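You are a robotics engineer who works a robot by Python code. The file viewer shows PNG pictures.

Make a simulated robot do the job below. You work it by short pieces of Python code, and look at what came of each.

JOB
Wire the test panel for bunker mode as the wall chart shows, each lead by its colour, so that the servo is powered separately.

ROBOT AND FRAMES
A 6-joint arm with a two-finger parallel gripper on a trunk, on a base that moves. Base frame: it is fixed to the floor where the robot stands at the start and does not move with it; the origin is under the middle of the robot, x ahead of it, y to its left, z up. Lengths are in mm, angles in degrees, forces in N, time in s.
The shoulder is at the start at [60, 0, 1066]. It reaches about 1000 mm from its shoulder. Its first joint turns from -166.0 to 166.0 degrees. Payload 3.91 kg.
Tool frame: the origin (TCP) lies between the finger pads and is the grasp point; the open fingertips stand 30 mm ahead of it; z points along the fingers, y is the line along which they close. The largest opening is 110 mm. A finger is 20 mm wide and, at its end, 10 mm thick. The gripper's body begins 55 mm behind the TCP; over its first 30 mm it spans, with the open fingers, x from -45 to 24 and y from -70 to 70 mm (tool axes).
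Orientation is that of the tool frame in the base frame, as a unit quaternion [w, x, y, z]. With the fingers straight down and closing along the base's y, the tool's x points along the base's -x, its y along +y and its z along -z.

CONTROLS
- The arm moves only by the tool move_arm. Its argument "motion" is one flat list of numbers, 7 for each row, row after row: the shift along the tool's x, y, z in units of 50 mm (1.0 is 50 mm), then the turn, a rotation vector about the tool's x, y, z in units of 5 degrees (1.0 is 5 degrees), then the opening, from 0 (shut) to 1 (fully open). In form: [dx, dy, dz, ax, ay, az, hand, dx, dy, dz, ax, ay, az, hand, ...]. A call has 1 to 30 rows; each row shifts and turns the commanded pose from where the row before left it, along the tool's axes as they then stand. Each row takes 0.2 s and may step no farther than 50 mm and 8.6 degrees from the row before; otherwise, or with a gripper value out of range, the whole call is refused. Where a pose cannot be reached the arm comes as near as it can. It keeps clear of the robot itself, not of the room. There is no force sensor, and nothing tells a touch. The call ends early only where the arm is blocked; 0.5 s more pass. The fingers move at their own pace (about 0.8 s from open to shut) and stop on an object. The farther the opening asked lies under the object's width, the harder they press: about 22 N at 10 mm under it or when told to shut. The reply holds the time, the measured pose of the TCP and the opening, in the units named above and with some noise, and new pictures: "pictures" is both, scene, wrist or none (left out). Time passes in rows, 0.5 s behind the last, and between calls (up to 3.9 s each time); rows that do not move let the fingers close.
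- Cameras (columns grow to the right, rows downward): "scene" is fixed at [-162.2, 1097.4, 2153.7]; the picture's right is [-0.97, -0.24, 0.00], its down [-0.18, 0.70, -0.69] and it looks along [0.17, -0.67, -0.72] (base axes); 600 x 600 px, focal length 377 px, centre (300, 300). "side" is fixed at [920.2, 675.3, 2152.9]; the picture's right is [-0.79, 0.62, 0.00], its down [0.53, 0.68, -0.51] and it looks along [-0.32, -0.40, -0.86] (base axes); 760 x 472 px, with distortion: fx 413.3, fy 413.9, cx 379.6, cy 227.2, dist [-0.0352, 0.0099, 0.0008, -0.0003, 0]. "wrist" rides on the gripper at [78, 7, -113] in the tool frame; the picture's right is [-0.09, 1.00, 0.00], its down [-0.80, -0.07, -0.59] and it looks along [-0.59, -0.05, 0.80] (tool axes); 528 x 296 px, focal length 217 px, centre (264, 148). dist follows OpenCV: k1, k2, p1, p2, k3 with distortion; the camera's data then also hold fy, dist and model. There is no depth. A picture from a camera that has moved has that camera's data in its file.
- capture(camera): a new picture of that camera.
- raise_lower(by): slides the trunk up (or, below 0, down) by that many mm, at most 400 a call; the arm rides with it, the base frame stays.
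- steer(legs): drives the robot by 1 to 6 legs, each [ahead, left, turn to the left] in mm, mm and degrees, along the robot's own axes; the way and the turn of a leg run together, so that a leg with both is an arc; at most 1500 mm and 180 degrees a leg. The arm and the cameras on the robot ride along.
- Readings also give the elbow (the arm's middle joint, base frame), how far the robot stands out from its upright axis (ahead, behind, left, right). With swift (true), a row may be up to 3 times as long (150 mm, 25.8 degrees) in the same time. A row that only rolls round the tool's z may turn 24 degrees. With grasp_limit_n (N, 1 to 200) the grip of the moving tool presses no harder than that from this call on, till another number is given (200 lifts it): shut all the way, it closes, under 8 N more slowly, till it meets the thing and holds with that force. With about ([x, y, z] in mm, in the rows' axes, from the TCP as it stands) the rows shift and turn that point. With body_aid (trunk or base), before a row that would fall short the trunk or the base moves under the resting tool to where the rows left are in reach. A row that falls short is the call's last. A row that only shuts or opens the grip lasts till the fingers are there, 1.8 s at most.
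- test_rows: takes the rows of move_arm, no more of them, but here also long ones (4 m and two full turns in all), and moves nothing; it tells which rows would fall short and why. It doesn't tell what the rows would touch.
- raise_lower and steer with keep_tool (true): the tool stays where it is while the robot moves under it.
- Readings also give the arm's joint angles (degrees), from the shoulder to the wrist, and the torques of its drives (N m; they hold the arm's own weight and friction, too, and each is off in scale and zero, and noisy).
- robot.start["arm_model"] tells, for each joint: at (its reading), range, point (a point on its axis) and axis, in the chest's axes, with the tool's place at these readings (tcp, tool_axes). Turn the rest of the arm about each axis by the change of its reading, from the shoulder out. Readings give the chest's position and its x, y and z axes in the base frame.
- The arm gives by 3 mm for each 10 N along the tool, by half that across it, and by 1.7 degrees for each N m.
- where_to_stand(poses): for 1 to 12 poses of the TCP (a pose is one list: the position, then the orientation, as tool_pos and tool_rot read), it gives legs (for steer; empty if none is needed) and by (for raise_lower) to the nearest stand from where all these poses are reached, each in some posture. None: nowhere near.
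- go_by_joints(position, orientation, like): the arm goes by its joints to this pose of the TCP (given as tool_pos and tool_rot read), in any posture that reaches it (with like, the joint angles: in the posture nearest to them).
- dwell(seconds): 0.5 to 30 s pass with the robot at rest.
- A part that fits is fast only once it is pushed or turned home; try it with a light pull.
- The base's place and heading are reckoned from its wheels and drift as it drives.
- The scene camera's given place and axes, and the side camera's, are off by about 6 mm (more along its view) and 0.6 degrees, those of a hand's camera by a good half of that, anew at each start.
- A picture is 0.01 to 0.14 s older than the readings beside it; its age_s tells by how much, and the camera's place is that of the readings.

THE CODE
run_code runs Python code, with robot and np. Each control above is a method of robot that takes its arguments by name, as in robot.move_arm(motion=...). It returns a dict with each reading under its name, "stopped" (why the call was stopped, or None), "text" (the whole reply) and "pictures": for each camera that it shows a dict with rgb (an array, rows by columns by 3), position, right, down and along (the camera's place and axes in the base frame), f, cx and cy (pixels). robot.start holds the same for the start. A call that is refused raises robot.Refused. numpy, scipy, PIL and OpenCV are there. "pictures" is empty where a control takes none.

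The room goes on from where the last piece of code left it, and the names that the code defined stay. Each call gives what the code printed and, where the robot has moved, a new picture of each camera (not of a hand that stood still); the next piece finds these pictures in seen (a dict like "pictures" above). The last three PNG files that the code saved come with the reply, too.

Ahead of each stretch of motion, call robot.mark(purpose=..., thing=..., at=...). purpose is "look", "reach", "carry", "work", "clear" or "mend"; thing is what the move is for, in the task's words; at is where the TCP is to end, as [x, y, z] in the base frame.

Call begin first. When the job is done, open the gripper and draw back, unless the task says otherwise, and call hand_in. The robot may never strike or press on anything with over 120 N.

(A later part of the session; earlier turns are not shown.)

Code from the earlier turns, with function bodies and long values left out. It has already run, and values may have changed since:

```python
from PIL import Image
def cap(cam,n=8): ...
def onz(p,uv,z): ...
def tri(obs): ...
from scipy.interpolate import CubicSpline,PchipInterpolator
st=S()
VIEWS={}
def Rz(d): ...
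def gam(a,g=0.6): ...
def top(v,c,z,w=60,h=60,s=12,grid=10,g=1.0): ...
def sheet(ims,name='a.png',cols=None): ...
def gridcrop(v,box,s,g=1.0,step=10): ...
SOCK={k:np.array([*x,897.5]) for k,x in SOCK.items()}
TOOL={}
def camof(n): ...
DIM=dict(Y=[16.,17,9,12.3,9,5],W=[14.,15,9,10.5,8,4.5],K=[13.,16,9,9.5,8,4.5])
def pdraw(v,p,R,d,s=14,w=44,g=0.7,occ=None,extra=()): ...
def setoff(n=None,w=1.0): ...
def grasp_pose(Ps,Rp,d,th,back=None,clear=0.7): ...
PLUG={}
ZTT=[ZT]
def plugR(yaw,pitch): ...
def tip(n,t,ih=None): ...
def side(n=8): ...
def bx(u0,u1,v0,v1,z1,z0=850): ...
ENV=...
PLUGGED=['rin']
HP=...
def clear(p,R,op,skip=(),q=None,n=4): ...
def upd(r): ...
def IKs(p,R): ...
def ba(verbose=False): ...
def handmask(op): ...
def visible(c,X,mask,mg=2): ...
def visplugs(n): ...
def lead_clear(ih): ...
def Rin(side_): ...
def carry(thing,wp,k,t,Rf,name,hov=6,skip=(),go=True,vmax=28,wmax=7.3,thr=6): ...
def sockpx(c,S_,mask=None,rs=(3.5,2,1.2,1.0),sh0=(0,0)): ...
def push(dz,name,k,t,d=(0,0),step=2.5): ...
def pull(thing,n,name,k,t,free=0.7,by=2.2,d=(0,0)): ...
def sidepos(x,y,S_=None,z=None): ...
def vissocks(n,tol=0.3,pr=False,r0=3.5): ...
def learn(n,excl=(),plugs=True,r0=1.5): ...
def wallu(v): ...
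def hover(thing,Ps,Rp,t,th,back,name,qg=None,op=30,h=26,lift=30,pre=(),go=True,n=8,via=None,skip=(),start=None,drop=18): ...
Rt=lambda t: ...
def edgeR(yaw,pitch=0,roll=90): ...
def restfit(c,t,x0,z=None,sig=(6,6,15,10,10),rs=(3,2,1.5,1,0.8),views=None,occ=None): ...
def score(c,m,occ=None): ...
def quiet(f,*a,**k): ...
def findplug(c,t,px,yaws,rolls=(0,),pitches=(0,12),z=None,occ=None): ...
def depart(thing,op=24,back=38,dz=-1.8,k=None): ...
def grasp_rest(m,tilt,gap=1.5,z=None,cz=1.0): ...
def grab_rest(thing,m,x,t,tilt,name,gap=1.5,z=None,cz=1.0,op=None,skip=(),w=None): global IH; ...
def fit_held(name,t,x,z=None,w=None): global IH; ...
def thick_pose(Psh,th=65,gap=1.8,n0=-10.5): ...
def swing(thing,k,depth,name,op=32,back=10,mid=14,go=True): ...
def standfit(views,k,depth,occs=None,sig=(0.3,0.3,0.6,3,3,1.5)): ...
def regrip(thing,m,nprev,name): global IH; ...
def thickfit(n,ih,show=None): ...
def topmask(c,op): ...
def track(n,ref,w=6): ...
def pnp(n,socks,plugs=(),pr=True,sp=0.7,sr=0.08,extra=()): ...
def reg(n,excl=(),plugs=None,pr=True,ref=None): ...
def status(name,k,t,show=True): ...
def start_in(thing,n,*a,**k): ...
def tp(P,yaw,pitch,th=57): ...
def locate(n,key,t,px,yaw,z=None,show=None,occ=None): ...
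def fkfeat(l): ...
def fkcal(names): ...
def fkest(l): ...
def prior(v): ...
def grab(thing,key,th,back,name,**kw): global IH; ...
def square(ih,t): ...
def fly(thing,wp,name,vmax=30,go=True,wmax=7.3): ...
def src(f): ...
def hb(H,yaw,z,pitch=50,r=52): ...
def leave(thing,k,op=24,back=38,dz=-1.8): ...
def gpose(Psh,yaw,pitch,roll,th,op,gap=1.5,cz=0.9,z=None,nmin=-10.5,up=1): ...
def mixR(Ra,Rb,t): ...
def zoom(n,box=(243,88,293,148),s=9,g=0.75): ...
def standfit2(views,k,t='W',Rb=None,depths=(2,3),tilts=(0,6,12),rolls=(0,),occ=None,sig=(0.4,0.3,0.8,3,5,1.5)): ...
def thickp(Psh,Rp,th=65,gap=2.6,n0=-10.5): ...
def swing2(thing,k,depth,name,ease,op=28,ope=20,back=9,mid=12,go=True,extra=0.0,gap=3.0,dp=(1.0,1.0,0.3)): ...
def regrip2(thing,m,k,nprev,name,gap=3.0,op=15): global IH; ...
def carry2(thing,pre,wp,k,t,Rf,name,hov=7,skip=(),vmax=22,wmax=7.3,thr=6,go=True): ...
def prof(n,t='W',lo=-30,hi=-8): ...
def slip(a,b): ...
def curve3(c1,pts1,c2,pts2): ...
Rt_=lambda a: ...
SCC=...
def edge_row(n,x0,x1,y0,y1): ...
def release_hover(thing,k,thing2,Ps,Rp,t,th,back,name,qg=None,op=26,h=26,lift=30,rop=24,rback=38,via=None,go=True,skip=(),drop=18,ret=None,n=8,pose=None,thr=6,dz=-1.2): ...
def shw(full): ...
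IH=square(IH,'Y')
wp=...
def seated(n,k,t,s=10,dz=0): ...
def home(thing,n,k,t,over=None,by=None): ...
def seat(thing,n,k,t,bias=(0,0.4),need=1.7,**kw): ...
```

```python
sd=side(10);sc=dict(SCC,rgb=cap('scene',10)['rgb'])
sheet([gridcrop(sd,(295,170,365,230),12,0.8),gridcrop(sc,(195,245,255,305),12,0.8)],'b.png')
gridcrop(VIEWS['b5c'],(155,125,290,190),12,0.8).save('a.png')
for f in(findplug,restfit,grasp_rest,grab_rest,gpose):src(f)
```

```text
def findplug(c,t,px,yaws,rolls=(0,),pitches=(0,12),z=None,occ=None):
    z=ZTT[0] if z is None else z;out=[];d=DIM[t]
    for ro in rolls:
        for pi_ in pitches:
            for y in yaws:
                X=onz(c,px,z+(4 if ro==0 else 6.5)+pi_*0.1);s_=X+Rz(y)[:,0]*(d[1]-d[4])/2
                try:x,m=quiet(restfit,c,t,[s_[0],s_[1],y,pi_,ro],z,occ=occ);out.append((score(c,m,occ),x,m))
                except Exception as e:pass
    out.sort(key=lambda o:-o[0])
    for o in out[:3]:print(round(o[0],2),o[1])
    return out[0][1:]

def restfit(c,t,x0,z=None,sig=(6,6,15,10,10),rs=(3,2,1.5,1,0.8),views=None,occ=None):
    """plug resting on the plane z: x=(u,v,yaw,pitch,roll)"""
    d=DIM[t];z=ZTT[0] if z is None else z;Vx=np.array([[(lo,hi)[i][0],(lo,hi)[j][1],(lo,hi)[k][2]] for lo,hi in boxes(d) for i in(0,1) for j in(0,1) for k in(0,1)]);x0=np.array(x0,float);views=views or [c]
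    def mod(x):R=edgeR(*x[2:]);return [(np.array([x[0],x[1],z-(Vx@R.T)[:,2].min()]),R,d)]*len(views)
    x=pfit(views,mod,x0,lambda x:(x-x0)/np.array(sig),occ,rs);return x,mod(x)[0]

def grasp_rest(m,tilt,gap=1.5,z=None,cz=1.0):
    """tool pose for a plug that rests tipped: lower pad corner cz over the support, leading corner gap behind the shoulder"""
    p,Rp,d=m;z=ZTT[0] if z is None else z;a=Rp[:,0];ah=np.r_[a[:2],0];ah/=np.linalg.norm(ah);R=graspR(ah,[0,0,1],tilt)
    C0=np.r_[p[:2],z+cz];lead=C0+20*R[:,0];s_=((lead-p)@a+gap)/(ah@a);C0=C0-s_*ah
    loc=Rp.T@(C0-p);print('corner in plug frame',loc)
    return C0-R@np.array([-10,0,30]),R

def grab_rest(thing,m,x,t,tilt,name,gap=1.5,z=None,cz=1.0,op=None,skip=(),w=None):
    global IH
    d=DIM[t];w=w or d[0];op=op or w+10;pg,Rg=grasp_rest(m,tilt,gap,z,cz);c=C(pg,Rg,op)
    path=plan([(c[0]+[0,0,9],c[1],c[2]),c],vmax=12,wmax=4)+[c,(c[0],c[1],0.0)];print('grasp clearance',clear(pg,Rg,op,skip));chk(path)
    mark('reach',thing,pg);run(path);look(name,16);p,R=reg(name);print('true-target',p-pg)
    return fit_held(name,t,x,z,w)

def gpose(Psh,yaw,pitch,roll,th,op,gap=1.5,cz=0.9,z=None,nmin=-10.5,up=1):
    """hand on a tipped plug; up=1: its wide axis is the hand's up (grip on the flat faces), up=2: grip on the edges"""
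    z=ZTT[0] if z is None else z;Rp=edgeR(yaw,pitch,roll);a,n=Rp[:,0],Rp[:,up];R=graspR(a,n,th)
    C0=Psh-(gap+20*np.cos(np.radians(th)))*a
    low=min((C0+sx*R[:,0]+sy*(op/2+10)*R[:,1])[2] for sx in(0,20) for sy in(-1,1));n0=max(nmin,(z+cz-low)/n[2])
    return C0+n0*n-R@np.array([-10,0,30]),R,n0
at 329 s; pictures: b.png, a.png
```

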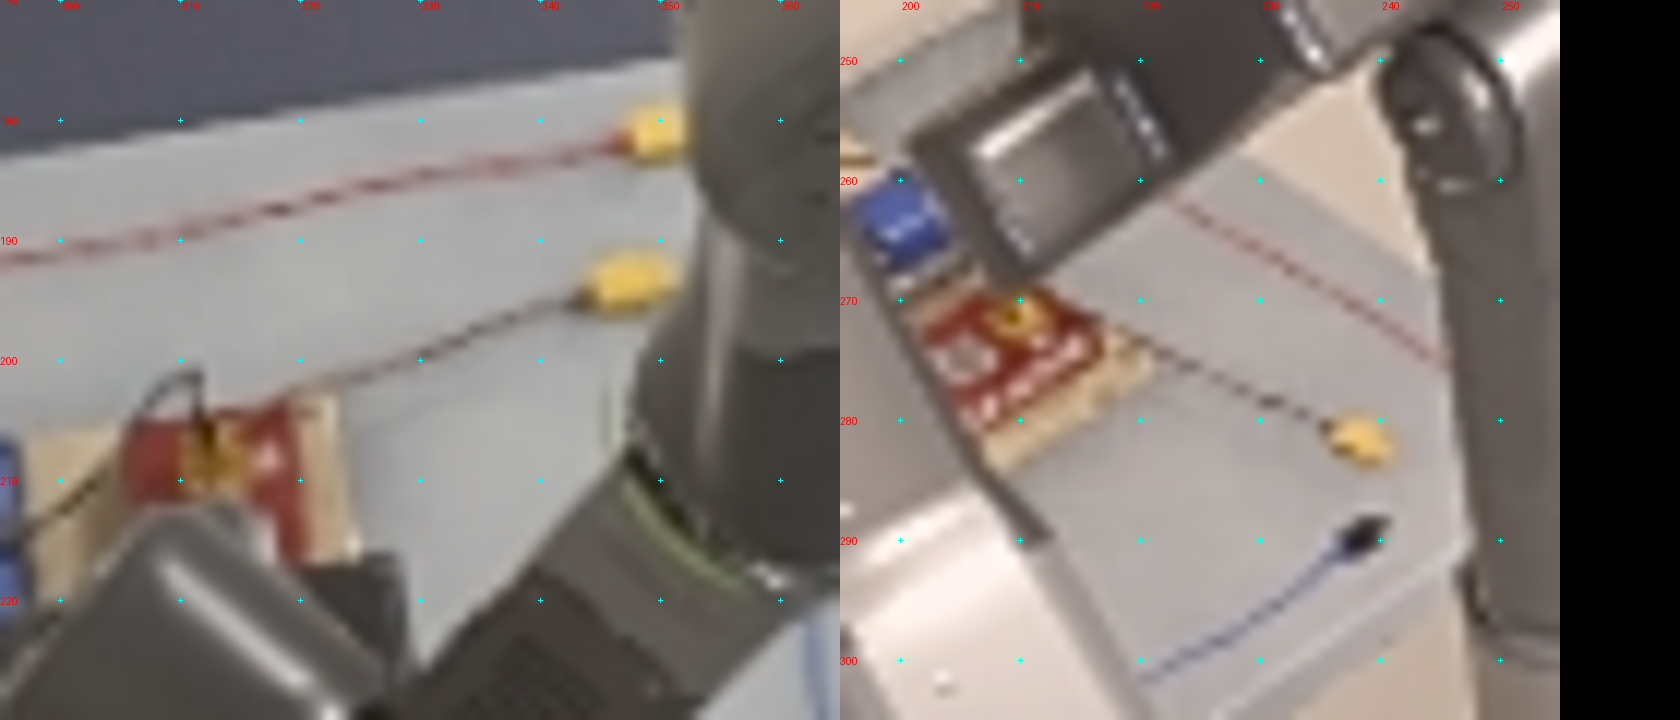

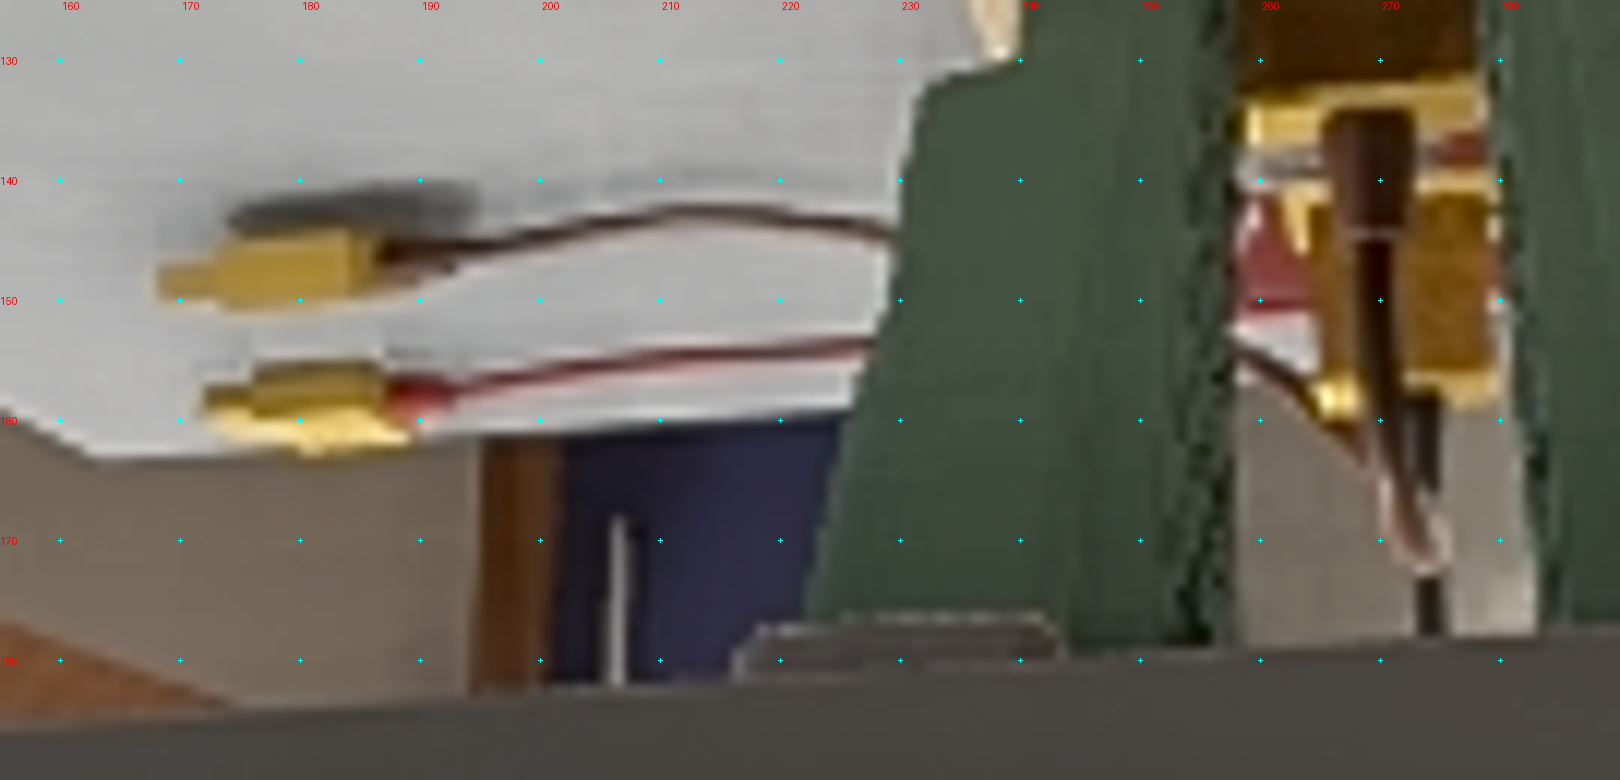

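```python
c=camof('b5c');print(tri([(c,(177,147.5)),(sd,(347.6,193.3))]),onz(sd,(351.5,192.5),865),onz(sd,(344,194.3),865))
ims=[]
for ro in(-45,-20,0,20,45):
    x,m=findplug(c,'Y',(177,147.5),[185,195,205],rolls=(ro,),pitches=(0,));ims.append(pdraw(c,*m,s=10));ims.append(pdraw(sd,*m,s=14))
sheet(ims,cols=4);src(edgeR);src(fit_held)
```

```text
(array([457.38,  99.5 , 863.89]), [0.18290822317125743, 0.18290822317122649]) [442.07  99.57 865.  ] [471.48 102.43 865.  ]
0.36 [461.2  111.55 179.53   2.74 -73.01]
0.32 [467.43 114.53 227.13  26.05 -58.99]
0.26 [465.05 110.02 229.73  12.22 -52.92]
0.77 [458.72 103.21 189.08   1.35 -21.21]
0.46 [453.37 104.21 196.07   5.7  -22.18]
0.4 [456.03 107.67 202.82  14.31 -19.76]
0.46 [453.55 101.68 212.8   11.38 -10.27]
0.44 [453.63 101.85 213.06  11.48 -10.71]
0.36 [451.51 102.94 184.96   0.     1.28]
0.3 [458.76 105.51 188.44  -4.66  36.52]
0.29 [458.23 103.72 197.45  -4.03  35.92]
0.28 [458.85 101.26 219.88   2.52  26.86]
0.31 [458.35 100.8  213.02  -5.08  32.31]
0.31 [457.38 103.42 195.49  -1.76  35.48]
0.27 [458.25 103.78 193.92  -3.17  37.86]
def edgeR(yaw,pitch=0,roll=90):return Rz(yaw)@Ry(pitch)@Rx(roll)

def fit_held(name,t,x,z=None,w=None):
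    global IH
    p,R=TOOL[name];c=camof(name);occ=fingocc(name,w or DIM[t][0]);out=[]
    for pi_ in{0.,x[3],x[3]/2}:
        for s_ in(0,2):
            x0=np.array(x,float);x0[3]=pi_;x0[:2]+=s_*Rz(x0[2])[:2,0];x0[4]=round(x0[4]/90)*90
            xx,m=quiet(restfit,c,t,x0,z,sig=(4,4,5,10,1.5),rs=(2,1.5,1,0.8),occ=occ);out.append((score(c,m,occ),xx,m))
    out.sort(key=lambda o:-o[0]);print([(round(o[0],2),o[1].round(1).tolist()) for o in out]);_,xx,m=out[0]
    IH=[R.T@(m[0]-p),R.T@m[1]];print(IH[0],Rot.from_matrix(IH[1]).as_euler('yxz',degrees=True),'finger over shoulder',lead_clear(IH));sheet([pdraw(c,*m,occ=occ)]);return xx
at 329 s; pictures: none, as the robot has not moved
```

```python
x,m=findplug(c,'Y',(177,147.5),[185],rolls=(-20,),pitches=(0,));xb,mb=x,m
for r_ in curve3(c,[(192,146),(200,144.5),(212,142.3),(222,143.5),(229,144.7),(258,154),(263,158),(268,162.5),(272,169),(274,171.5)],sd,[(343,194.8),(338,196.5),(330,199.7),(323,202),(317,203.5),(313,206),(311,210),(311,216)]):print(r_)
def dens(P,n=60):
    P=np.array(P,float);s=np.r_[0,np.cumsum(np.linalg.norm(np.diff(P,axis=0),axis=1))];return PchipInterpolator(s,P)(np.linspace(0,s[-1],n))
CAB={'black':dens([(594,164,918),(593,165,935),(593,175,958),(591,192,982),(597,215,1005),(605,235,1018),(622,243,1012),(660,252,985),(678,255,945),(681,255,918)])}
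def cabclear(p,R,op,names=None):
    out=[]
    for k,X in CAB.items():
        if names and k not in names:continue
        L=(X-p)@R;best=(1e9,)
        bs={h:(P.min(0),P.max(0)) for h,P in HP.items()};bs['fL']=(np.array([-10,op/2,-55]),np.array([10,op/2+12,30]));bs['fR']=(np.array([-10,-op/2-12,-55]),np.array([10,-op/2,30]))
        for h,(lo,hi) in bs.items():
            d=np.maximum(lo-L,L-hi);s=np.linalg.norm(np.maximum(d,0),axis=1)+np.minimum(d.max(1),0);i=s.argmin()
            if s[i]<best[0]:best=(round(s[i],1),h,k,X[i].round().tolist())
        out.append(best)
    return sorted(out)
Ps=np.array([x[0],x[1],ZTT[0]+3.8]);Rp=Rz(x[2])
for th in(55,50,46,42):
    pg,Rg=grasp_pose(Ps,Rp,DIM['Y'],th,clear=1.2);qs=IKs(pg,Rg);print(th,[q.round() for q in qs],clear(pg,Rg,30,q=qs[0],n=5),cabclear(pg,Rg,30))
sheet([pdraw(c,*m,s=10),pdraw(sd,*m,s=14)])
```

```text
0.77 [458.72 103.21 189.08   1.35 -21.21]
(array([482., 106., 866.]), 0.2)
(array([494., 108., 866.]), 0.0)
(array([512., 113., 865.]), 0.3)
(array([529., 122., 872.]), 0.2)
(array([540., 128., 876.]), 0.2)
(array([578., 149., 898.]), 0.0)
(array([584., 157., 906.]), 0.0)
(array([589., 165., 913.]), 0.1)
(array([593., 179., 923.]), 0.1)
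(array([595., 186., 927.]), 0.0)
55 [array([ 24.,  67.,  71., -28.,  92., -23.]), array([ 35.,  65.,  62., 144., -97., 145.])] [(1.3, 'fing', 'table'), (2.2, 'motor', 'reg'), (10.8, 'wrist', 'Brin'), (11.9, 'motor', 'board'), (15.1, 'wrist', 'Prin')] [(np.float64(-3.3), 'wrist', 'black', [594.0, 164.0, 918.0])]
50 [array([ 25.,  64.,  73., -26.,  88., -23.]), array([ 36.,  63.,  64., 147., -92., 145.])] [(1.3, 'fing', 'table'), (7.5, 'motor', 'reg'), (16.7, 'wrist', 'Brin'), (17.7, 'motor', 'Brin'), (19.1, 'motor', 'Prin')] [(np.float64(-2.5), 'wrist', 'black', [593.0, 165.0, 932.0])]
46 [array([ 25.,  62.,  74., -25.,  84., -24.]), array([ 37.,  61.,  66., 148., -88., 145.])] [(1.3, 'fing', 'table'), (12.9, 'motor', 'reg'), (20.4, 'motor', 'Brin'), (22.6, 'motor', 'Prin'), (24.3, 'wrist', 'Brin')] [(np.float64(-0.9), 'wrist', 'black', [593.0, 166.0, 940.0])]
42 [array([ 26.,  61.,  76., -24.,  80., -24.]), array([ 37.,  59.,  68., 150., -84., 144.])] [(1.3, 'fing', 'table'), (18.7, 'motor', 'reg'), (25.1, 'motor', 'Brin'), (27.7, 'motor', 'Prin'), (31.6, 'motor', 'board')] [(np.float64(4.3), 'wrist', 'black', [593.0, 170.0, 949.0])]
at 329 s; pictures: a.png
```

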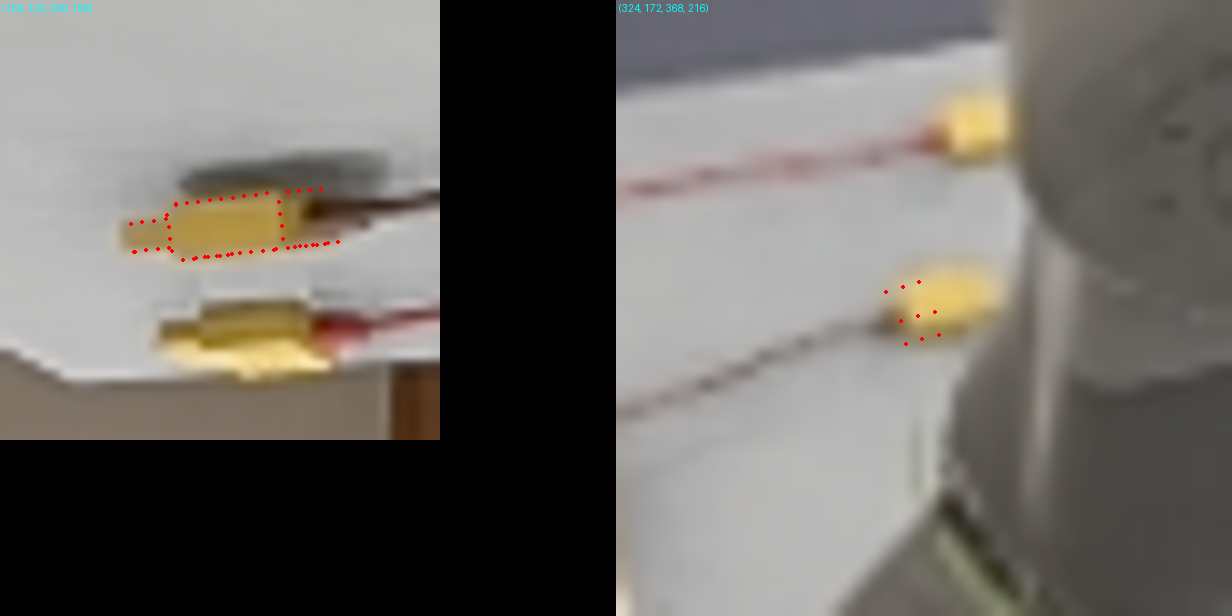

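```python
CAB['brown']=dens([(482,106,866),(512,113,865),(540,128,876),(572,149,898),(586,172,920),(593,195,940),(594,218,945),(594,227,930),(594,228,918)])
def inspose(k,t,th,side_=1,clear_=1.2,back=None):
    Rp=Rin(side_);return grasp_pose(SOCK[k],Rp,DIM[t],th,back=back,clear=clear_)
for th in(55,52,50,48,46):
    pg,Rg=grasp_pose(Ps,Rp,DIM['Y'],th,clear=1.2);pi_,Ri=inspose('spow','Y',th);print(th,cabclear(pg,Rg,30),clear(pi_,Ri,15,n=4),clear(pi_,Ri,24,n=2))
pg,Rg=inspose('spow','Y',50);print(pg,pg+Rg@[10,0,30])
im1=top(camof('b3'),(590,350),906,w=110,h=60,s=8,g=0.8)
ims=[top(camof(n),(590,340),z,w=110,h=60,s=8,g=0.8) for n in('p12b','p14') for z in(900,906)];sheet(ims,cols=2)
```

```text
55 [(np.float64(-3.3), 'wrist', 'black', [594.0, 164.0, 918.0]), (np.float64(0.2), 'motor', 'brown', [556.0, 137.0, 885.0])] [(0.3, 'fing', 'horn'), (2.3, 'fing', 'srv'), (23.8, 'fing', 'board'), (33.2, 'fing', 'table')] [(0.3, 'fing', 'horn'), (2.3, 'fing', 'srv')]
52 [(np.float64(-2.9), 'wrist', 'black', [593.0, 164.0, 927.0]), (np.float64(0.8), 'motor', 'brown', [556.0, 137.0, 885.0])] [(-0.2, 'fing', 'horn'), (2.3, 'fing', 'srv'), (23.8, 'fing', 'board'), (33.2, 'fing', 'table')] [(-0.2, 'fing', 'horn'), (2.3, 'fing', 'srv')]
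50 [(np.float64(-2.5), 'wrist', 'black', [593.0, 165.0, 932.0]), (np.float64(3.3), 'motor', 'brown', [559.0, 139.0, 887.0])] [(-0.5, 'fing', 'horn'), (2.3, 'fing', 'srv'), (23.8, 'fing', 'board'), (33.2, 'fing', 'table')] [(-0.5, 'fing', 'horn'), (2.3, 'fing', 'srv')]
48 [(np.float64(-2.0), 'wrist', 'black', [593.0, 165.0, 936.0]), (np.float64(5.8), 'motor', 'brown', [559.0, 139.0, 887.0])] [(-0.9, 'fing', 'horn'), (2.3, 'fing', 'srv'), (23.8, 'fing', 'board'), (33.2, 'fing', 'table')] [(-0.9, 'fing', 'horn'), (2.3, 'fing', 'srv')]
46 [(np.float64(-0.9), 'wrist', 'black', [593.0, 166.0, 940.0]), (np.float64(8.6), 'motor', 'brown', [559.0, 139.0, 887.0])] [(-1.0, 'fing', 'horn'), (2.3, 'fing', 'srv'), (23.8, 'fing', 'board'), (33.2, 'fing', 'table')] [(-1.0, 'fing', 'horn'), (2.3, 'fing', 'srv')]
[589.09 327.93 922.23] [588.92 316.3  892.82]
at 329 s; pictures: a.png
```

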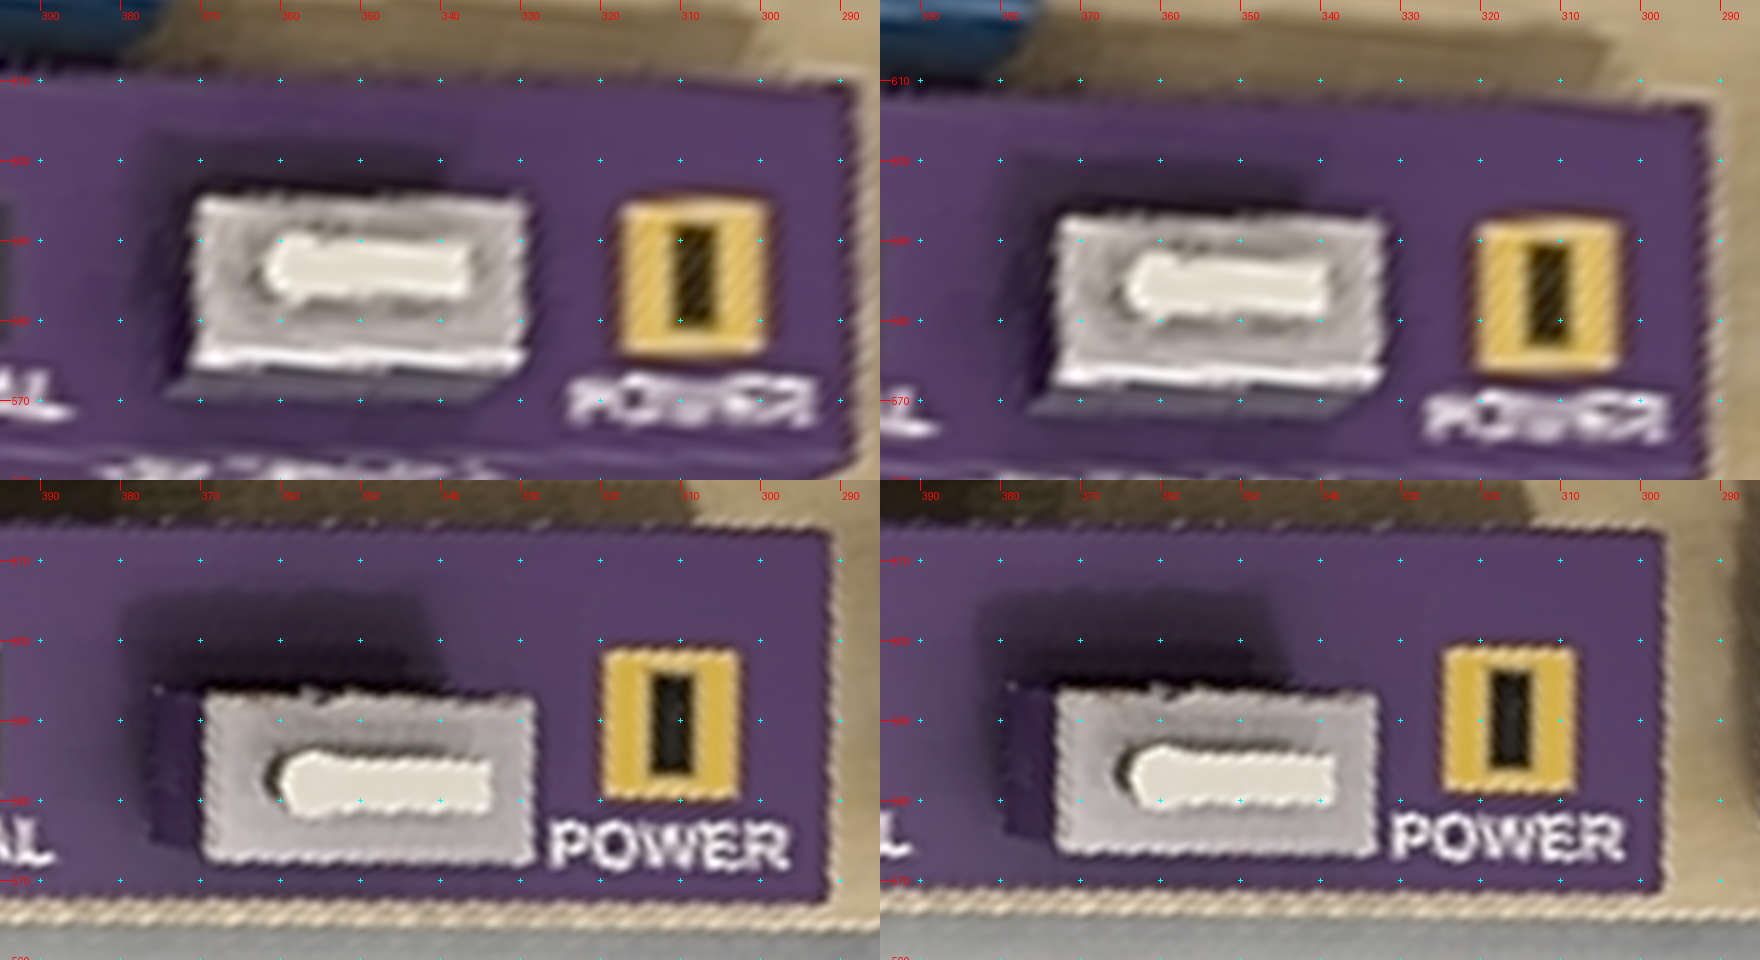

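```python
ENV['horn']=bx(578,588,339,367,909);ENV['srvb']=bx(572,594,331,373,905)
def cabpath(full,thr=8,names=None):
    for i,(p,R,h) in enumerate(full):
        c_=[x for x in cabclear(p+st.dp,R,max(h*110,12),names) if x[0]<thr]
        if c_:print('  cable',i,c_)
st.dp=np.array([1.8,0.8,0.3]);st.dr=np.radians([0,-0.4,0.3])
Ps2=Ps+Rp[:,1]*-4.0
full=release_hover('brown lead','rout','brown lead',Ps2,Rp,'Y',50,14.3,'b6',go=False,op=31,lift=35,rop=26,via=(-45,15,30),qg=np.array([25,64,73,-26,88,-23.]),dz=-1.6);cabpath(full);shw(full)
```

```text
postures [array([ 25.,  62.,  74., -26.,  90., -24.]), array([ 36.,  60.,  65., 147., -94., 144.])] grasp clearance [(0.8, 'fing', 'table'), (7.0, 'motor', 'reg'), (13.7, 'motor', 'Brin'), (14.0, 'wrist', 'Brin')]
rows 22 qmin [  1.  41.  74. -56.  44. -24.] qmax [ 25.  62. 103. -26.  91. 131.] end [ 25.  62.  74. -26.  90. -24.] maxstep 9.0 OK
  near (0, [(1.6, 'fing', 'reg')])
  near (1, [(1.6, 'fing', 'reg')])
  cable 0 [(np.float64(6.6), 'fL', 'brown', [594.0, 228.0, 918.0])]
  cable 14 [(np.float64(4.7), 'wrist', 'black', [604.0, 233.0, 1018.0])]
  cable 15 [(np.float64(-0.8), 'wrist', 'black', [602.0, 230.0, 1016.0])]
  cable 16 [(np.float64(-1.6), 'wrist', 'black', [597.0, 215.0, 1005.0])]
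  cable 17 [(np.float64(-1.9), 'wrist', 'black', [594.0, 205.0, 996.0])]
  cable 18 [(np.float64(-0.3), 'wrist', 'black', [591.0, 193.0, 983.0])]
  cable 21 [(np.float64(1.5), 'wrist', 'black', [593.0, 172.0, 953.0])]
[592. 247. 922.] [-0.02 -0.57 -0.82] [ 0.01  0.82 -0.57] 0
[592. 247. 922.] [-0.02 -0.57 -0.82] [ 0.01  0.82 -0.57] 26
[593. 256. 936.] [-0.02 -0.57 -0.82] [ 0.01  0.82 -0.57] 26
[593. 268. 953.] [-0.02 -0.57 -0.82] [ 0.01  0.82 -0.57] 26
[582. 264. 957.] [-0.05 -0.57 -0.82] [-0.06  0.82 -0.57] 26
[565. 257. 962.] [-0.11 -0.58 -0.81] [-0.19  0.81 -0.55] 27
[550. 250. 967.] [-0.17 -0.57 -0.8 ] [-0.31  0.8  -0.51] 27
[536. 242. 970.] [-0.22 -0.57 -0.79] [-0.42  0.79 -0.45] 27
[524. 234. 972.] [-0.28 -0.55 -0.79] [-0.52  0.78 -0.36] 27
[513. 226. 973.] [-0.34 -0.54 -0.77] [-0.6   0.75 -0.26] 28
[504. 217. 973.] [-0.39 -0.51 -0.77] [-0.67  0.73 -0.15] 28
[497. 207. 972.] [-0.44 -0.49 -0.75] [-0.72  0.69 -0.02] 28
[491. 198. 971.] [-0.49 -0.45 -0.75] [-0.76  0.65  0.1 ] 29
[486. 188. 969.] [-0.53 -0.42 -0.73] [-0.78  0.59  0.23] 29
[482. 178. 965.] [-0.58 -0.38 -0.72] [-0.78  0.52  0.35] 29
[480. 167. 961.] [-0.62 -0.34 -0.71] [-0.77  0.44  0.46] 30
[480. 156. 957.] [-0.65 -0.3  -0.7 ] [-0.75  0.35  0.56] 30
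[480. 145. 951.] [-0.68 -0.25 -0.68] [-0.73  0.24  0.64] 30
[481. 133. 945.] [-0.71 -0.21 -0.67] [-0.7   0.13  0.7 ] 30
[485. 118. 940.] [-0.74 -0.16 -0.66] [-0.66  0.01  0.75] 31
[487. 111. 932.] [-0.76 -0.12 -0.64] [-0.63 -0.09  0.77] 31
[487. 111. 913.] [-0.76 -0.12 -0.64] [-0.63 -0.1   0.77] 31
at 329 s; pictures: none, as the robot has not moved
```

```python
kw=dict(op=31,rop=26,via=(-68,-22,28),qg=np.array([25,64,73,-26,88,-23.]),dz=-1.6)
full=release_hover('brown lead','rout','brown lead',Ps2,Rp,'Y',50,14.3,'b6',go=False,**kw);cabpath(full)
worst=min(cabclear(p+st.dp,R,26)[0][0] for p,R,h in full[3:-2]);print(worst)
if worst>4:
    full=release_hover('brown lead','rout','brown lead',Ps2,Rp,'Y',50,14.3,'b6',go=True,**kw)
    Image.fromarray(gam(VIEWS['b6r']['rgb'],0.8)).crop((130,20,430,190)).resize((1500,850),Image.BICUBIC).rotate(180).save('a.png')
    gridcrop(VIEWS['b6'],(200,70,340,185),8,0.8).save('b.png')
```

```text
postures [array([ 25.,  62.,  74., -26.,  90., -24.]), array([ 36.,  60.,  65., 147., -94., 144.])] grasp clearance [(0.8, 'fing', 'table'), (7.0, 'motor', 'reg'), (13.7, 'motor', 'Brin'), (14.0, 'wrist', 'Brin')]
rows 22 qmin [  1.  40.  74. -56.  44. -24.] qmax [ 25.  62. 105. -26.  91. 131.] end [ 25.  62.  74. -26.  90. -24.] maxstep 10.0 OK
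  near (0, [(1.6, 'fing', 'reg')])
  near (1, [(1.6, 'fing', 'reg')])
  cable 0 [(np.float64(6.6), 'fL', 'brown', [594.0, 228.0, 918.0])]
  cable 21 [(np.float64(1.5), 'wrist', 'black', [593.0, 172.0, 953.0])]
9.1
postures [array([ 25.,  62.,  74., -26.,  90., -24.]), array([ 36.,  60.,  65., 147., -94., 144.])] grasp clearance [(0.8, 'fing', 'table'), (7.0, 'motor', 'reg'), (13.7, 'motor', 'Brin'), (14.0, 'wrist', 'Brin')]
rows 22 qmin [  1.  40.  74. -56.  44. -24.] qmax [ 25.  62. 105. -26.  91. 131.] end [ 25.  62.  74. -26.  90. -24.] maxstep 10.0 OK
  near (0, [(1.6, 'fing', 'reg')])
  near (1, [(1.6, 'fing', 'reg')])
every row is in reach 22
t 331.2 p [593.88 270.65 954.1 ] err [1.   2.36 0.61] rot err [-0.14 -0.62  0.28] op 25.5 q [  1.2  42.5 102.2 -51.2  47.2 128.7] tq [  0.71 -21.62  -4.7   -0.84   0.2    0.26] chest [  74.06  446.33 1065.7 ]  
t 335.9 p [490.03 112.47 914.3 ] err [3.27 1.24 1.3 ] rot err [ 0.   -0.39  0.07] op 30.7 q [ 24.5  61.3  73.6 -25.7  89.6 -23.5] tq [  0.76 -27.03  -5.    -1.01   0.8    0.29] chest [  74.49  444.87 1065.9 ]  
pnp b6 [ 0.72 -0.    1.22 -0.01  0.   -0.01] [] ['blu_r', 'red_n'] tracked 0 med res 0.21
at 336 s; pictures: scene, wrist, side, a.png, b.png
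```

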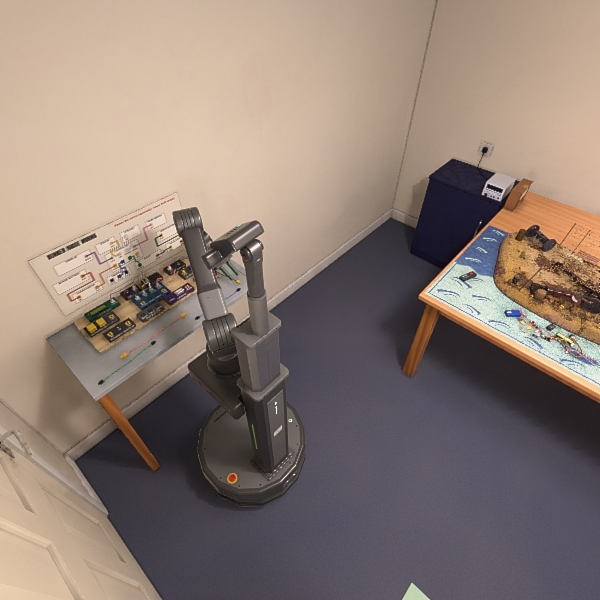

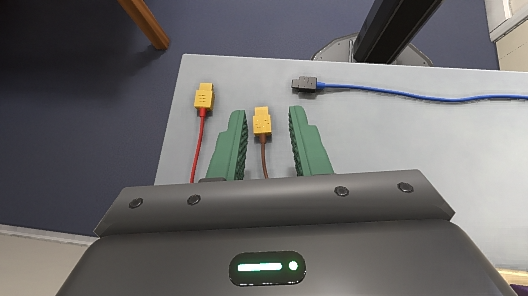

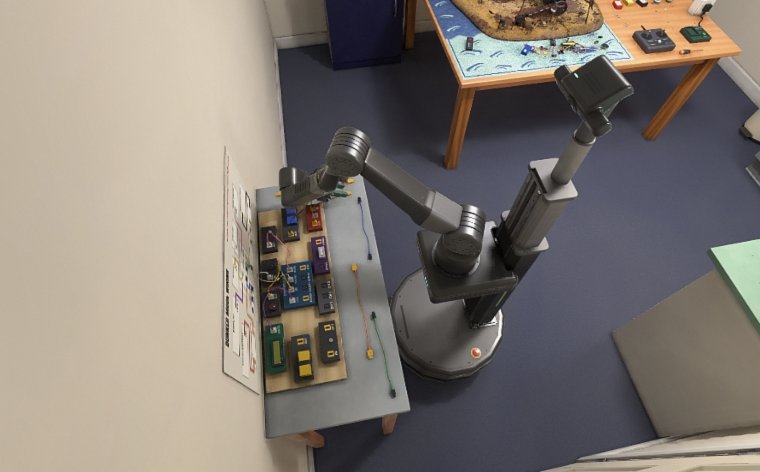

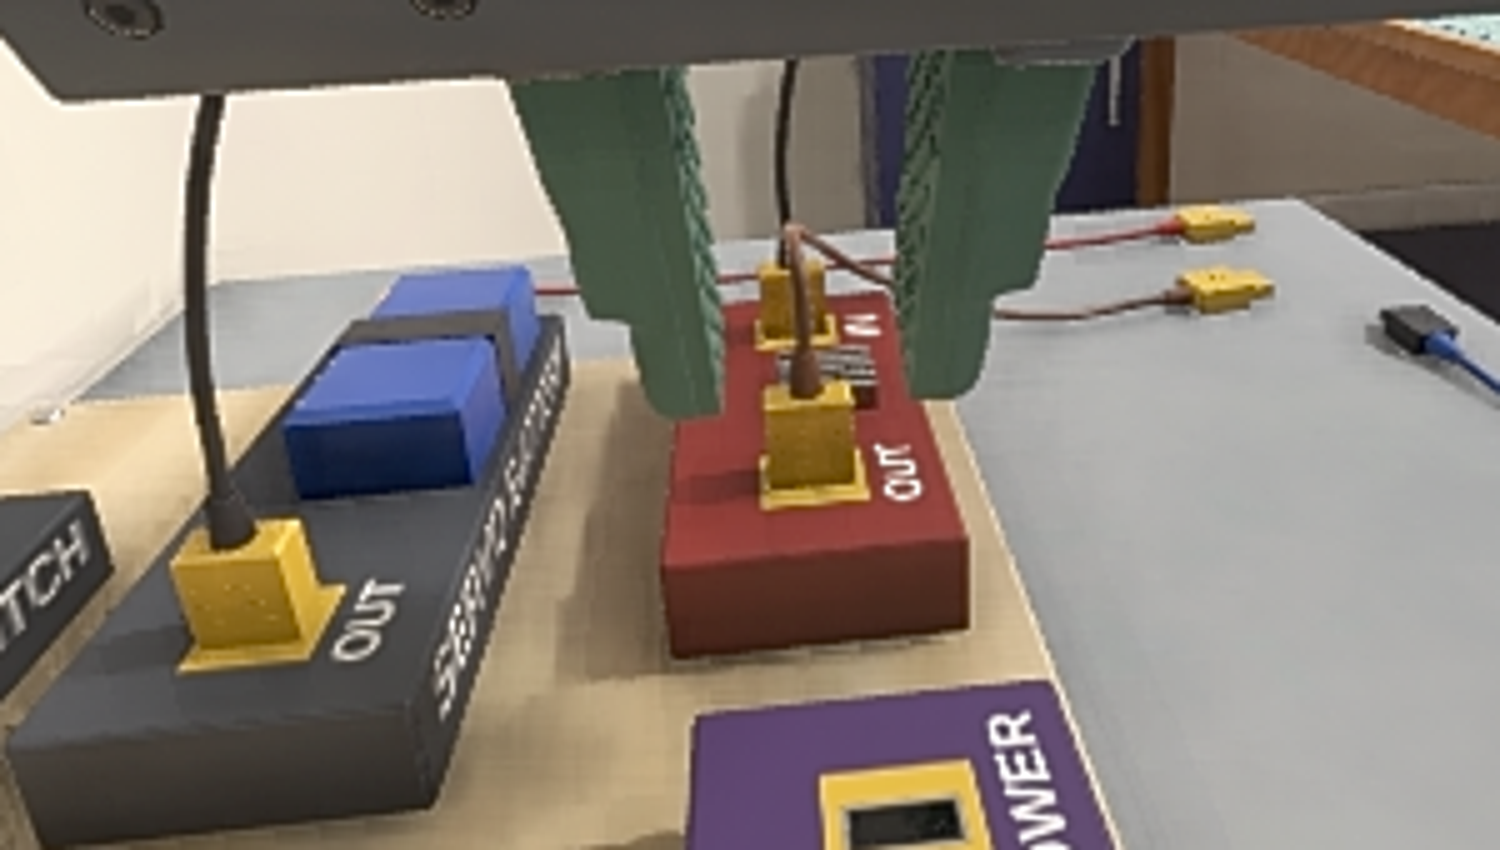

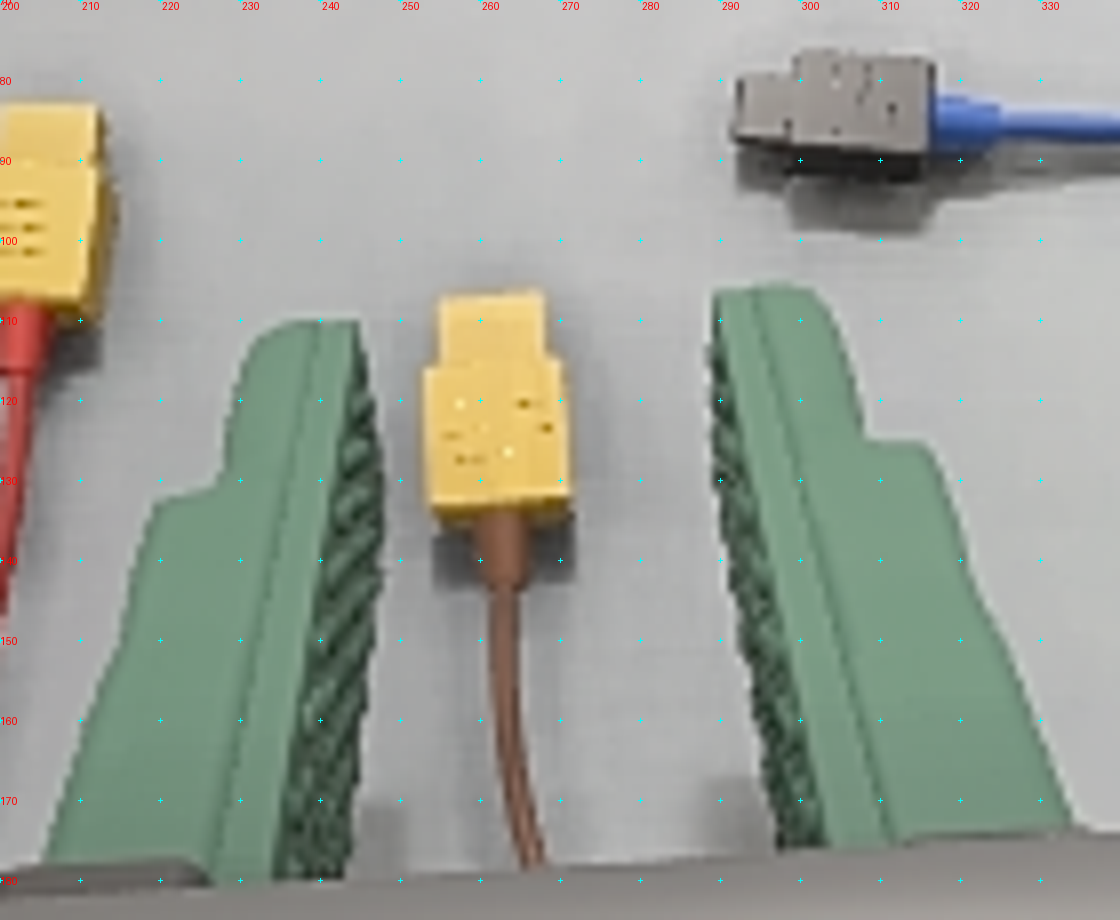

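```python
c=camof('b6');x,m=findplug(c,'Y',(262,121),[186,190],rolls=(0,-12),pitches=(0,))
ims=[pdraw(c,*m,s=10)];PLUG['brn_2']=('Y',x[:3]);locate('b6','brn_2','Y',(262,121),189,show=ims);sheet(ims)
print(TOOL['b6'][0]-st.p)
```

```text
0.75 [453.36 100.48 188.75   3.21   0.67]
0.75 [453.36 100.48 188.76   3.13   0.75]
0.74 [453.36 100.47 188.77   3.13   0.81]
brn_2 0.7 [453.06 100.45 188.47]
[3.27 1.28 1.82]
at 336 s; pictures: a.png
```

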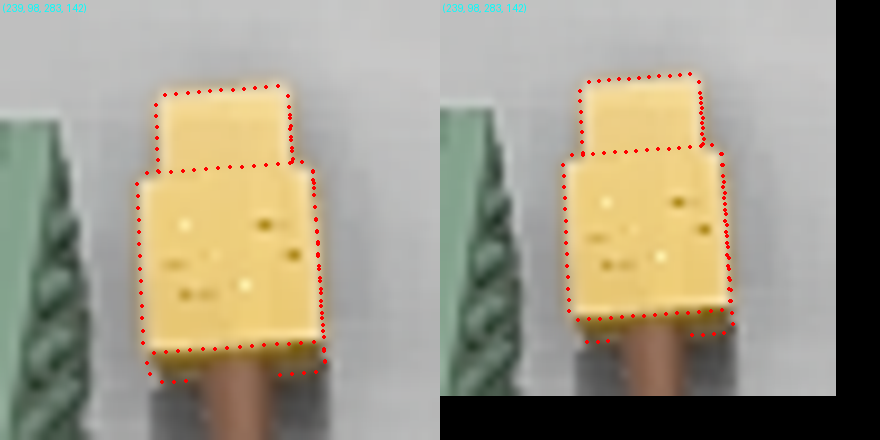

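```python
setoff('b6');st.dp[2]-=0.5
grab('brown lead','brn_2',52,14.0,'b7',clear_=1.3);IH=square(IH,'Y');print(lead_clear(IH))
```

```text
offset [3.27 1.28 1.82] [-0.04 -0.37  0.04]
grasp clearance [(1.4, 'fing', 'table'), (9.4, 'motor', 'reg'), (16.9, 'motor', 'board'), (18.6, 'wrist', 'Brin')]
rows 5 qmin [ 25.  63.  73. -27.  89. -23.] qmax [ 26.  65.  73. -26.  90. -23.] end [ 26.  65.  73. -27.  89. -23.] maxstep 2.0 OK
t 337.6 p [483.92 104.14 886.8 ] err [2.98 0.33 0.8 ] rot err [-0.18 -0.32  0.57] op 14.6 q [ 25.1  64.9  72.8 -26.9  88.8 -22.6] tq [  1.25 -27.53  -4.86  -1.     0.68   0.25] chest [  74.45  444.73 1065.9 ]  
true-target [-0.91  0.35 -1.2 ]
pnp b7 [ 1.14  0.41  1.5  -0.01  0.01 -0.02] [] ['blu_r', 'red_n'] tracked 0 med res 0.2
corner [467.09 103.14   1.64] [0.23 0.76 0.3 ]
0.63 [453.08 100.84 188.66] [ 0.43 -0.13 39.87] [-127.86    0.15 -179.95] finger over shoulder 1.917278777470032
fit [ 0.09 -0.01 -0.05  2.48  0.06] +- [0.13 0.08 0.29 0.5  0.33] n [91] rms 0.79
1.9176025569976953
at 338 s; pictures: scene, wrist, side, a.png
```

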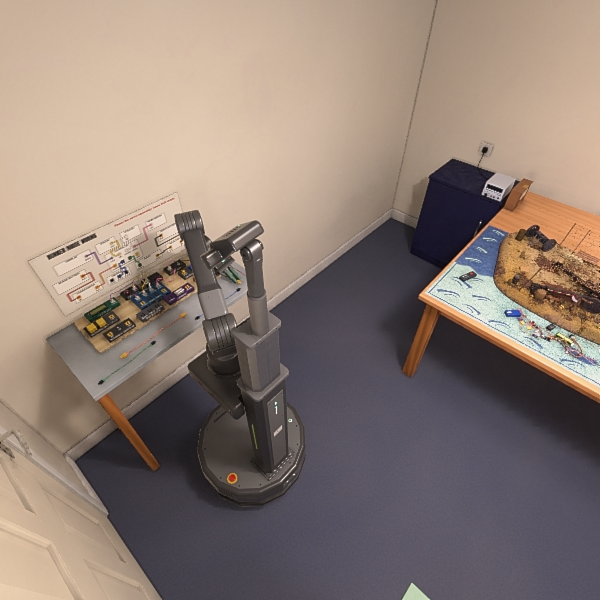

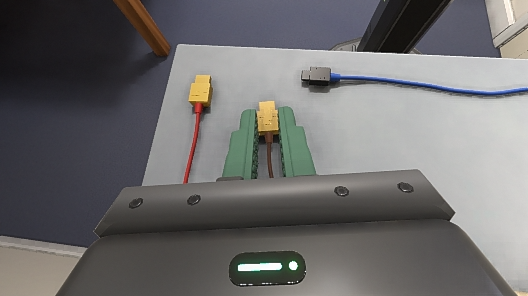

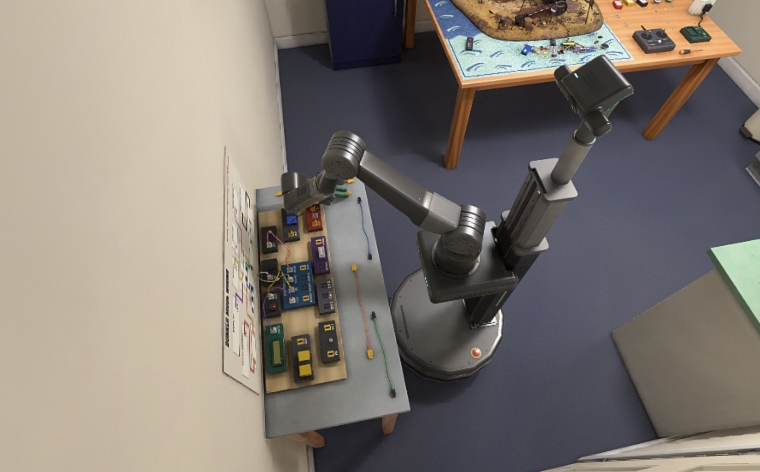

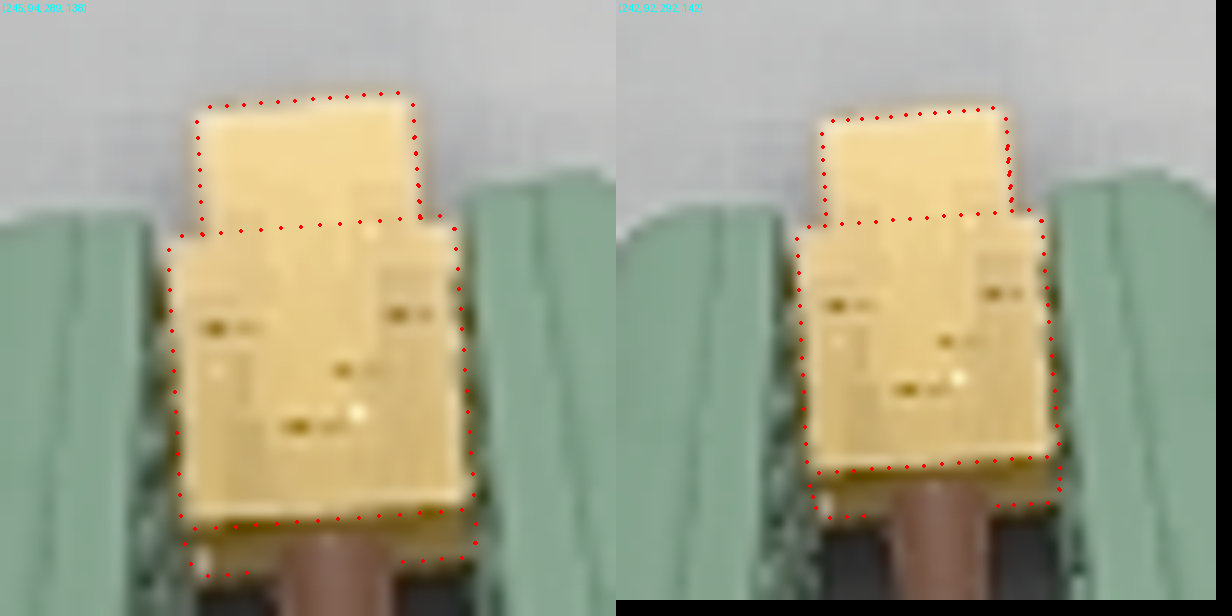

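```python
st.dp=np.array([2.2,2.6,0.3]);st.dr=np.radians([0,-0.4,0.2])
wp=[([454,102,884],plugR(188.5,12)),([466,128,932],plugR(180,42)),([488,208,962],plugR(145,62)),([524,283,958],plugR(108,78)),([568,306,942],plugR(92,88))]
path=carry2('brown lead',[],wp,'spow','Y',Rin(1),'b8',hov=10,vmax=24,go=False);cabpath(path,names=['black'])
if min(cabclear(p+st.dp,R,15,['black'])[0][0] for p,R,h in path[1:])>2:
    path=carry2('brown lead',[],wp,'spow','Y',Rin(1),'b8',hov=10,vmax=24,go=True)
```

```text
rows 23 qmin [ -7.  24.  75. -52.  31. -29.] qmax [ 32.  62. 117.  -2.  86. 137.] end [ -7.  44. 104. -52.  51. 137.] maxstep 20.0 OK
  cable 0 [(np.float64(4.4), 'wrist', 'black', [593.0, 168.0, 945.0])]
rows 23 qmin [ -7.  24.  75. -52.  31. -29.] qmax [ 32.  62. 117.  -2.  86. 137.] end [ -7.  44. 104. -52.  51. 137.] maxstep 20.0 OK
every row is in reach
t 343.2 p [587.04 326.1  942.9 ] err [0.04 0.97 1.5 ] rot err [ 0.02 -0.33  0.3 ] op 14.6 q [ -6.9  44.  104.2 -52.   50.6 137.4] tq [  1.19 -20.64  -4.78  -0.89   0.35   0.25] chest [  73.21  446.22 1065.7 ]  
pnp b8 [0. 0. 0. 0. 0. 0.] [] [] tracked 0 med res None
tip [-1.31 -1.01  9.93]
b8 cam [ 0.28 -1.47 -0.21  0.04 -0.1   0.07] read [-0.79 -0.59  1.25 -0.03  0.07 -0.01] 
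    fk [-0.04 -0.33  1.7  -0.03 -0.06  0.  ] cmd [-0.84 -1.56 -0.25 -0.05  0.4  -0.32]
at 343 s; pictures: scene, wrist, side, a.png
```

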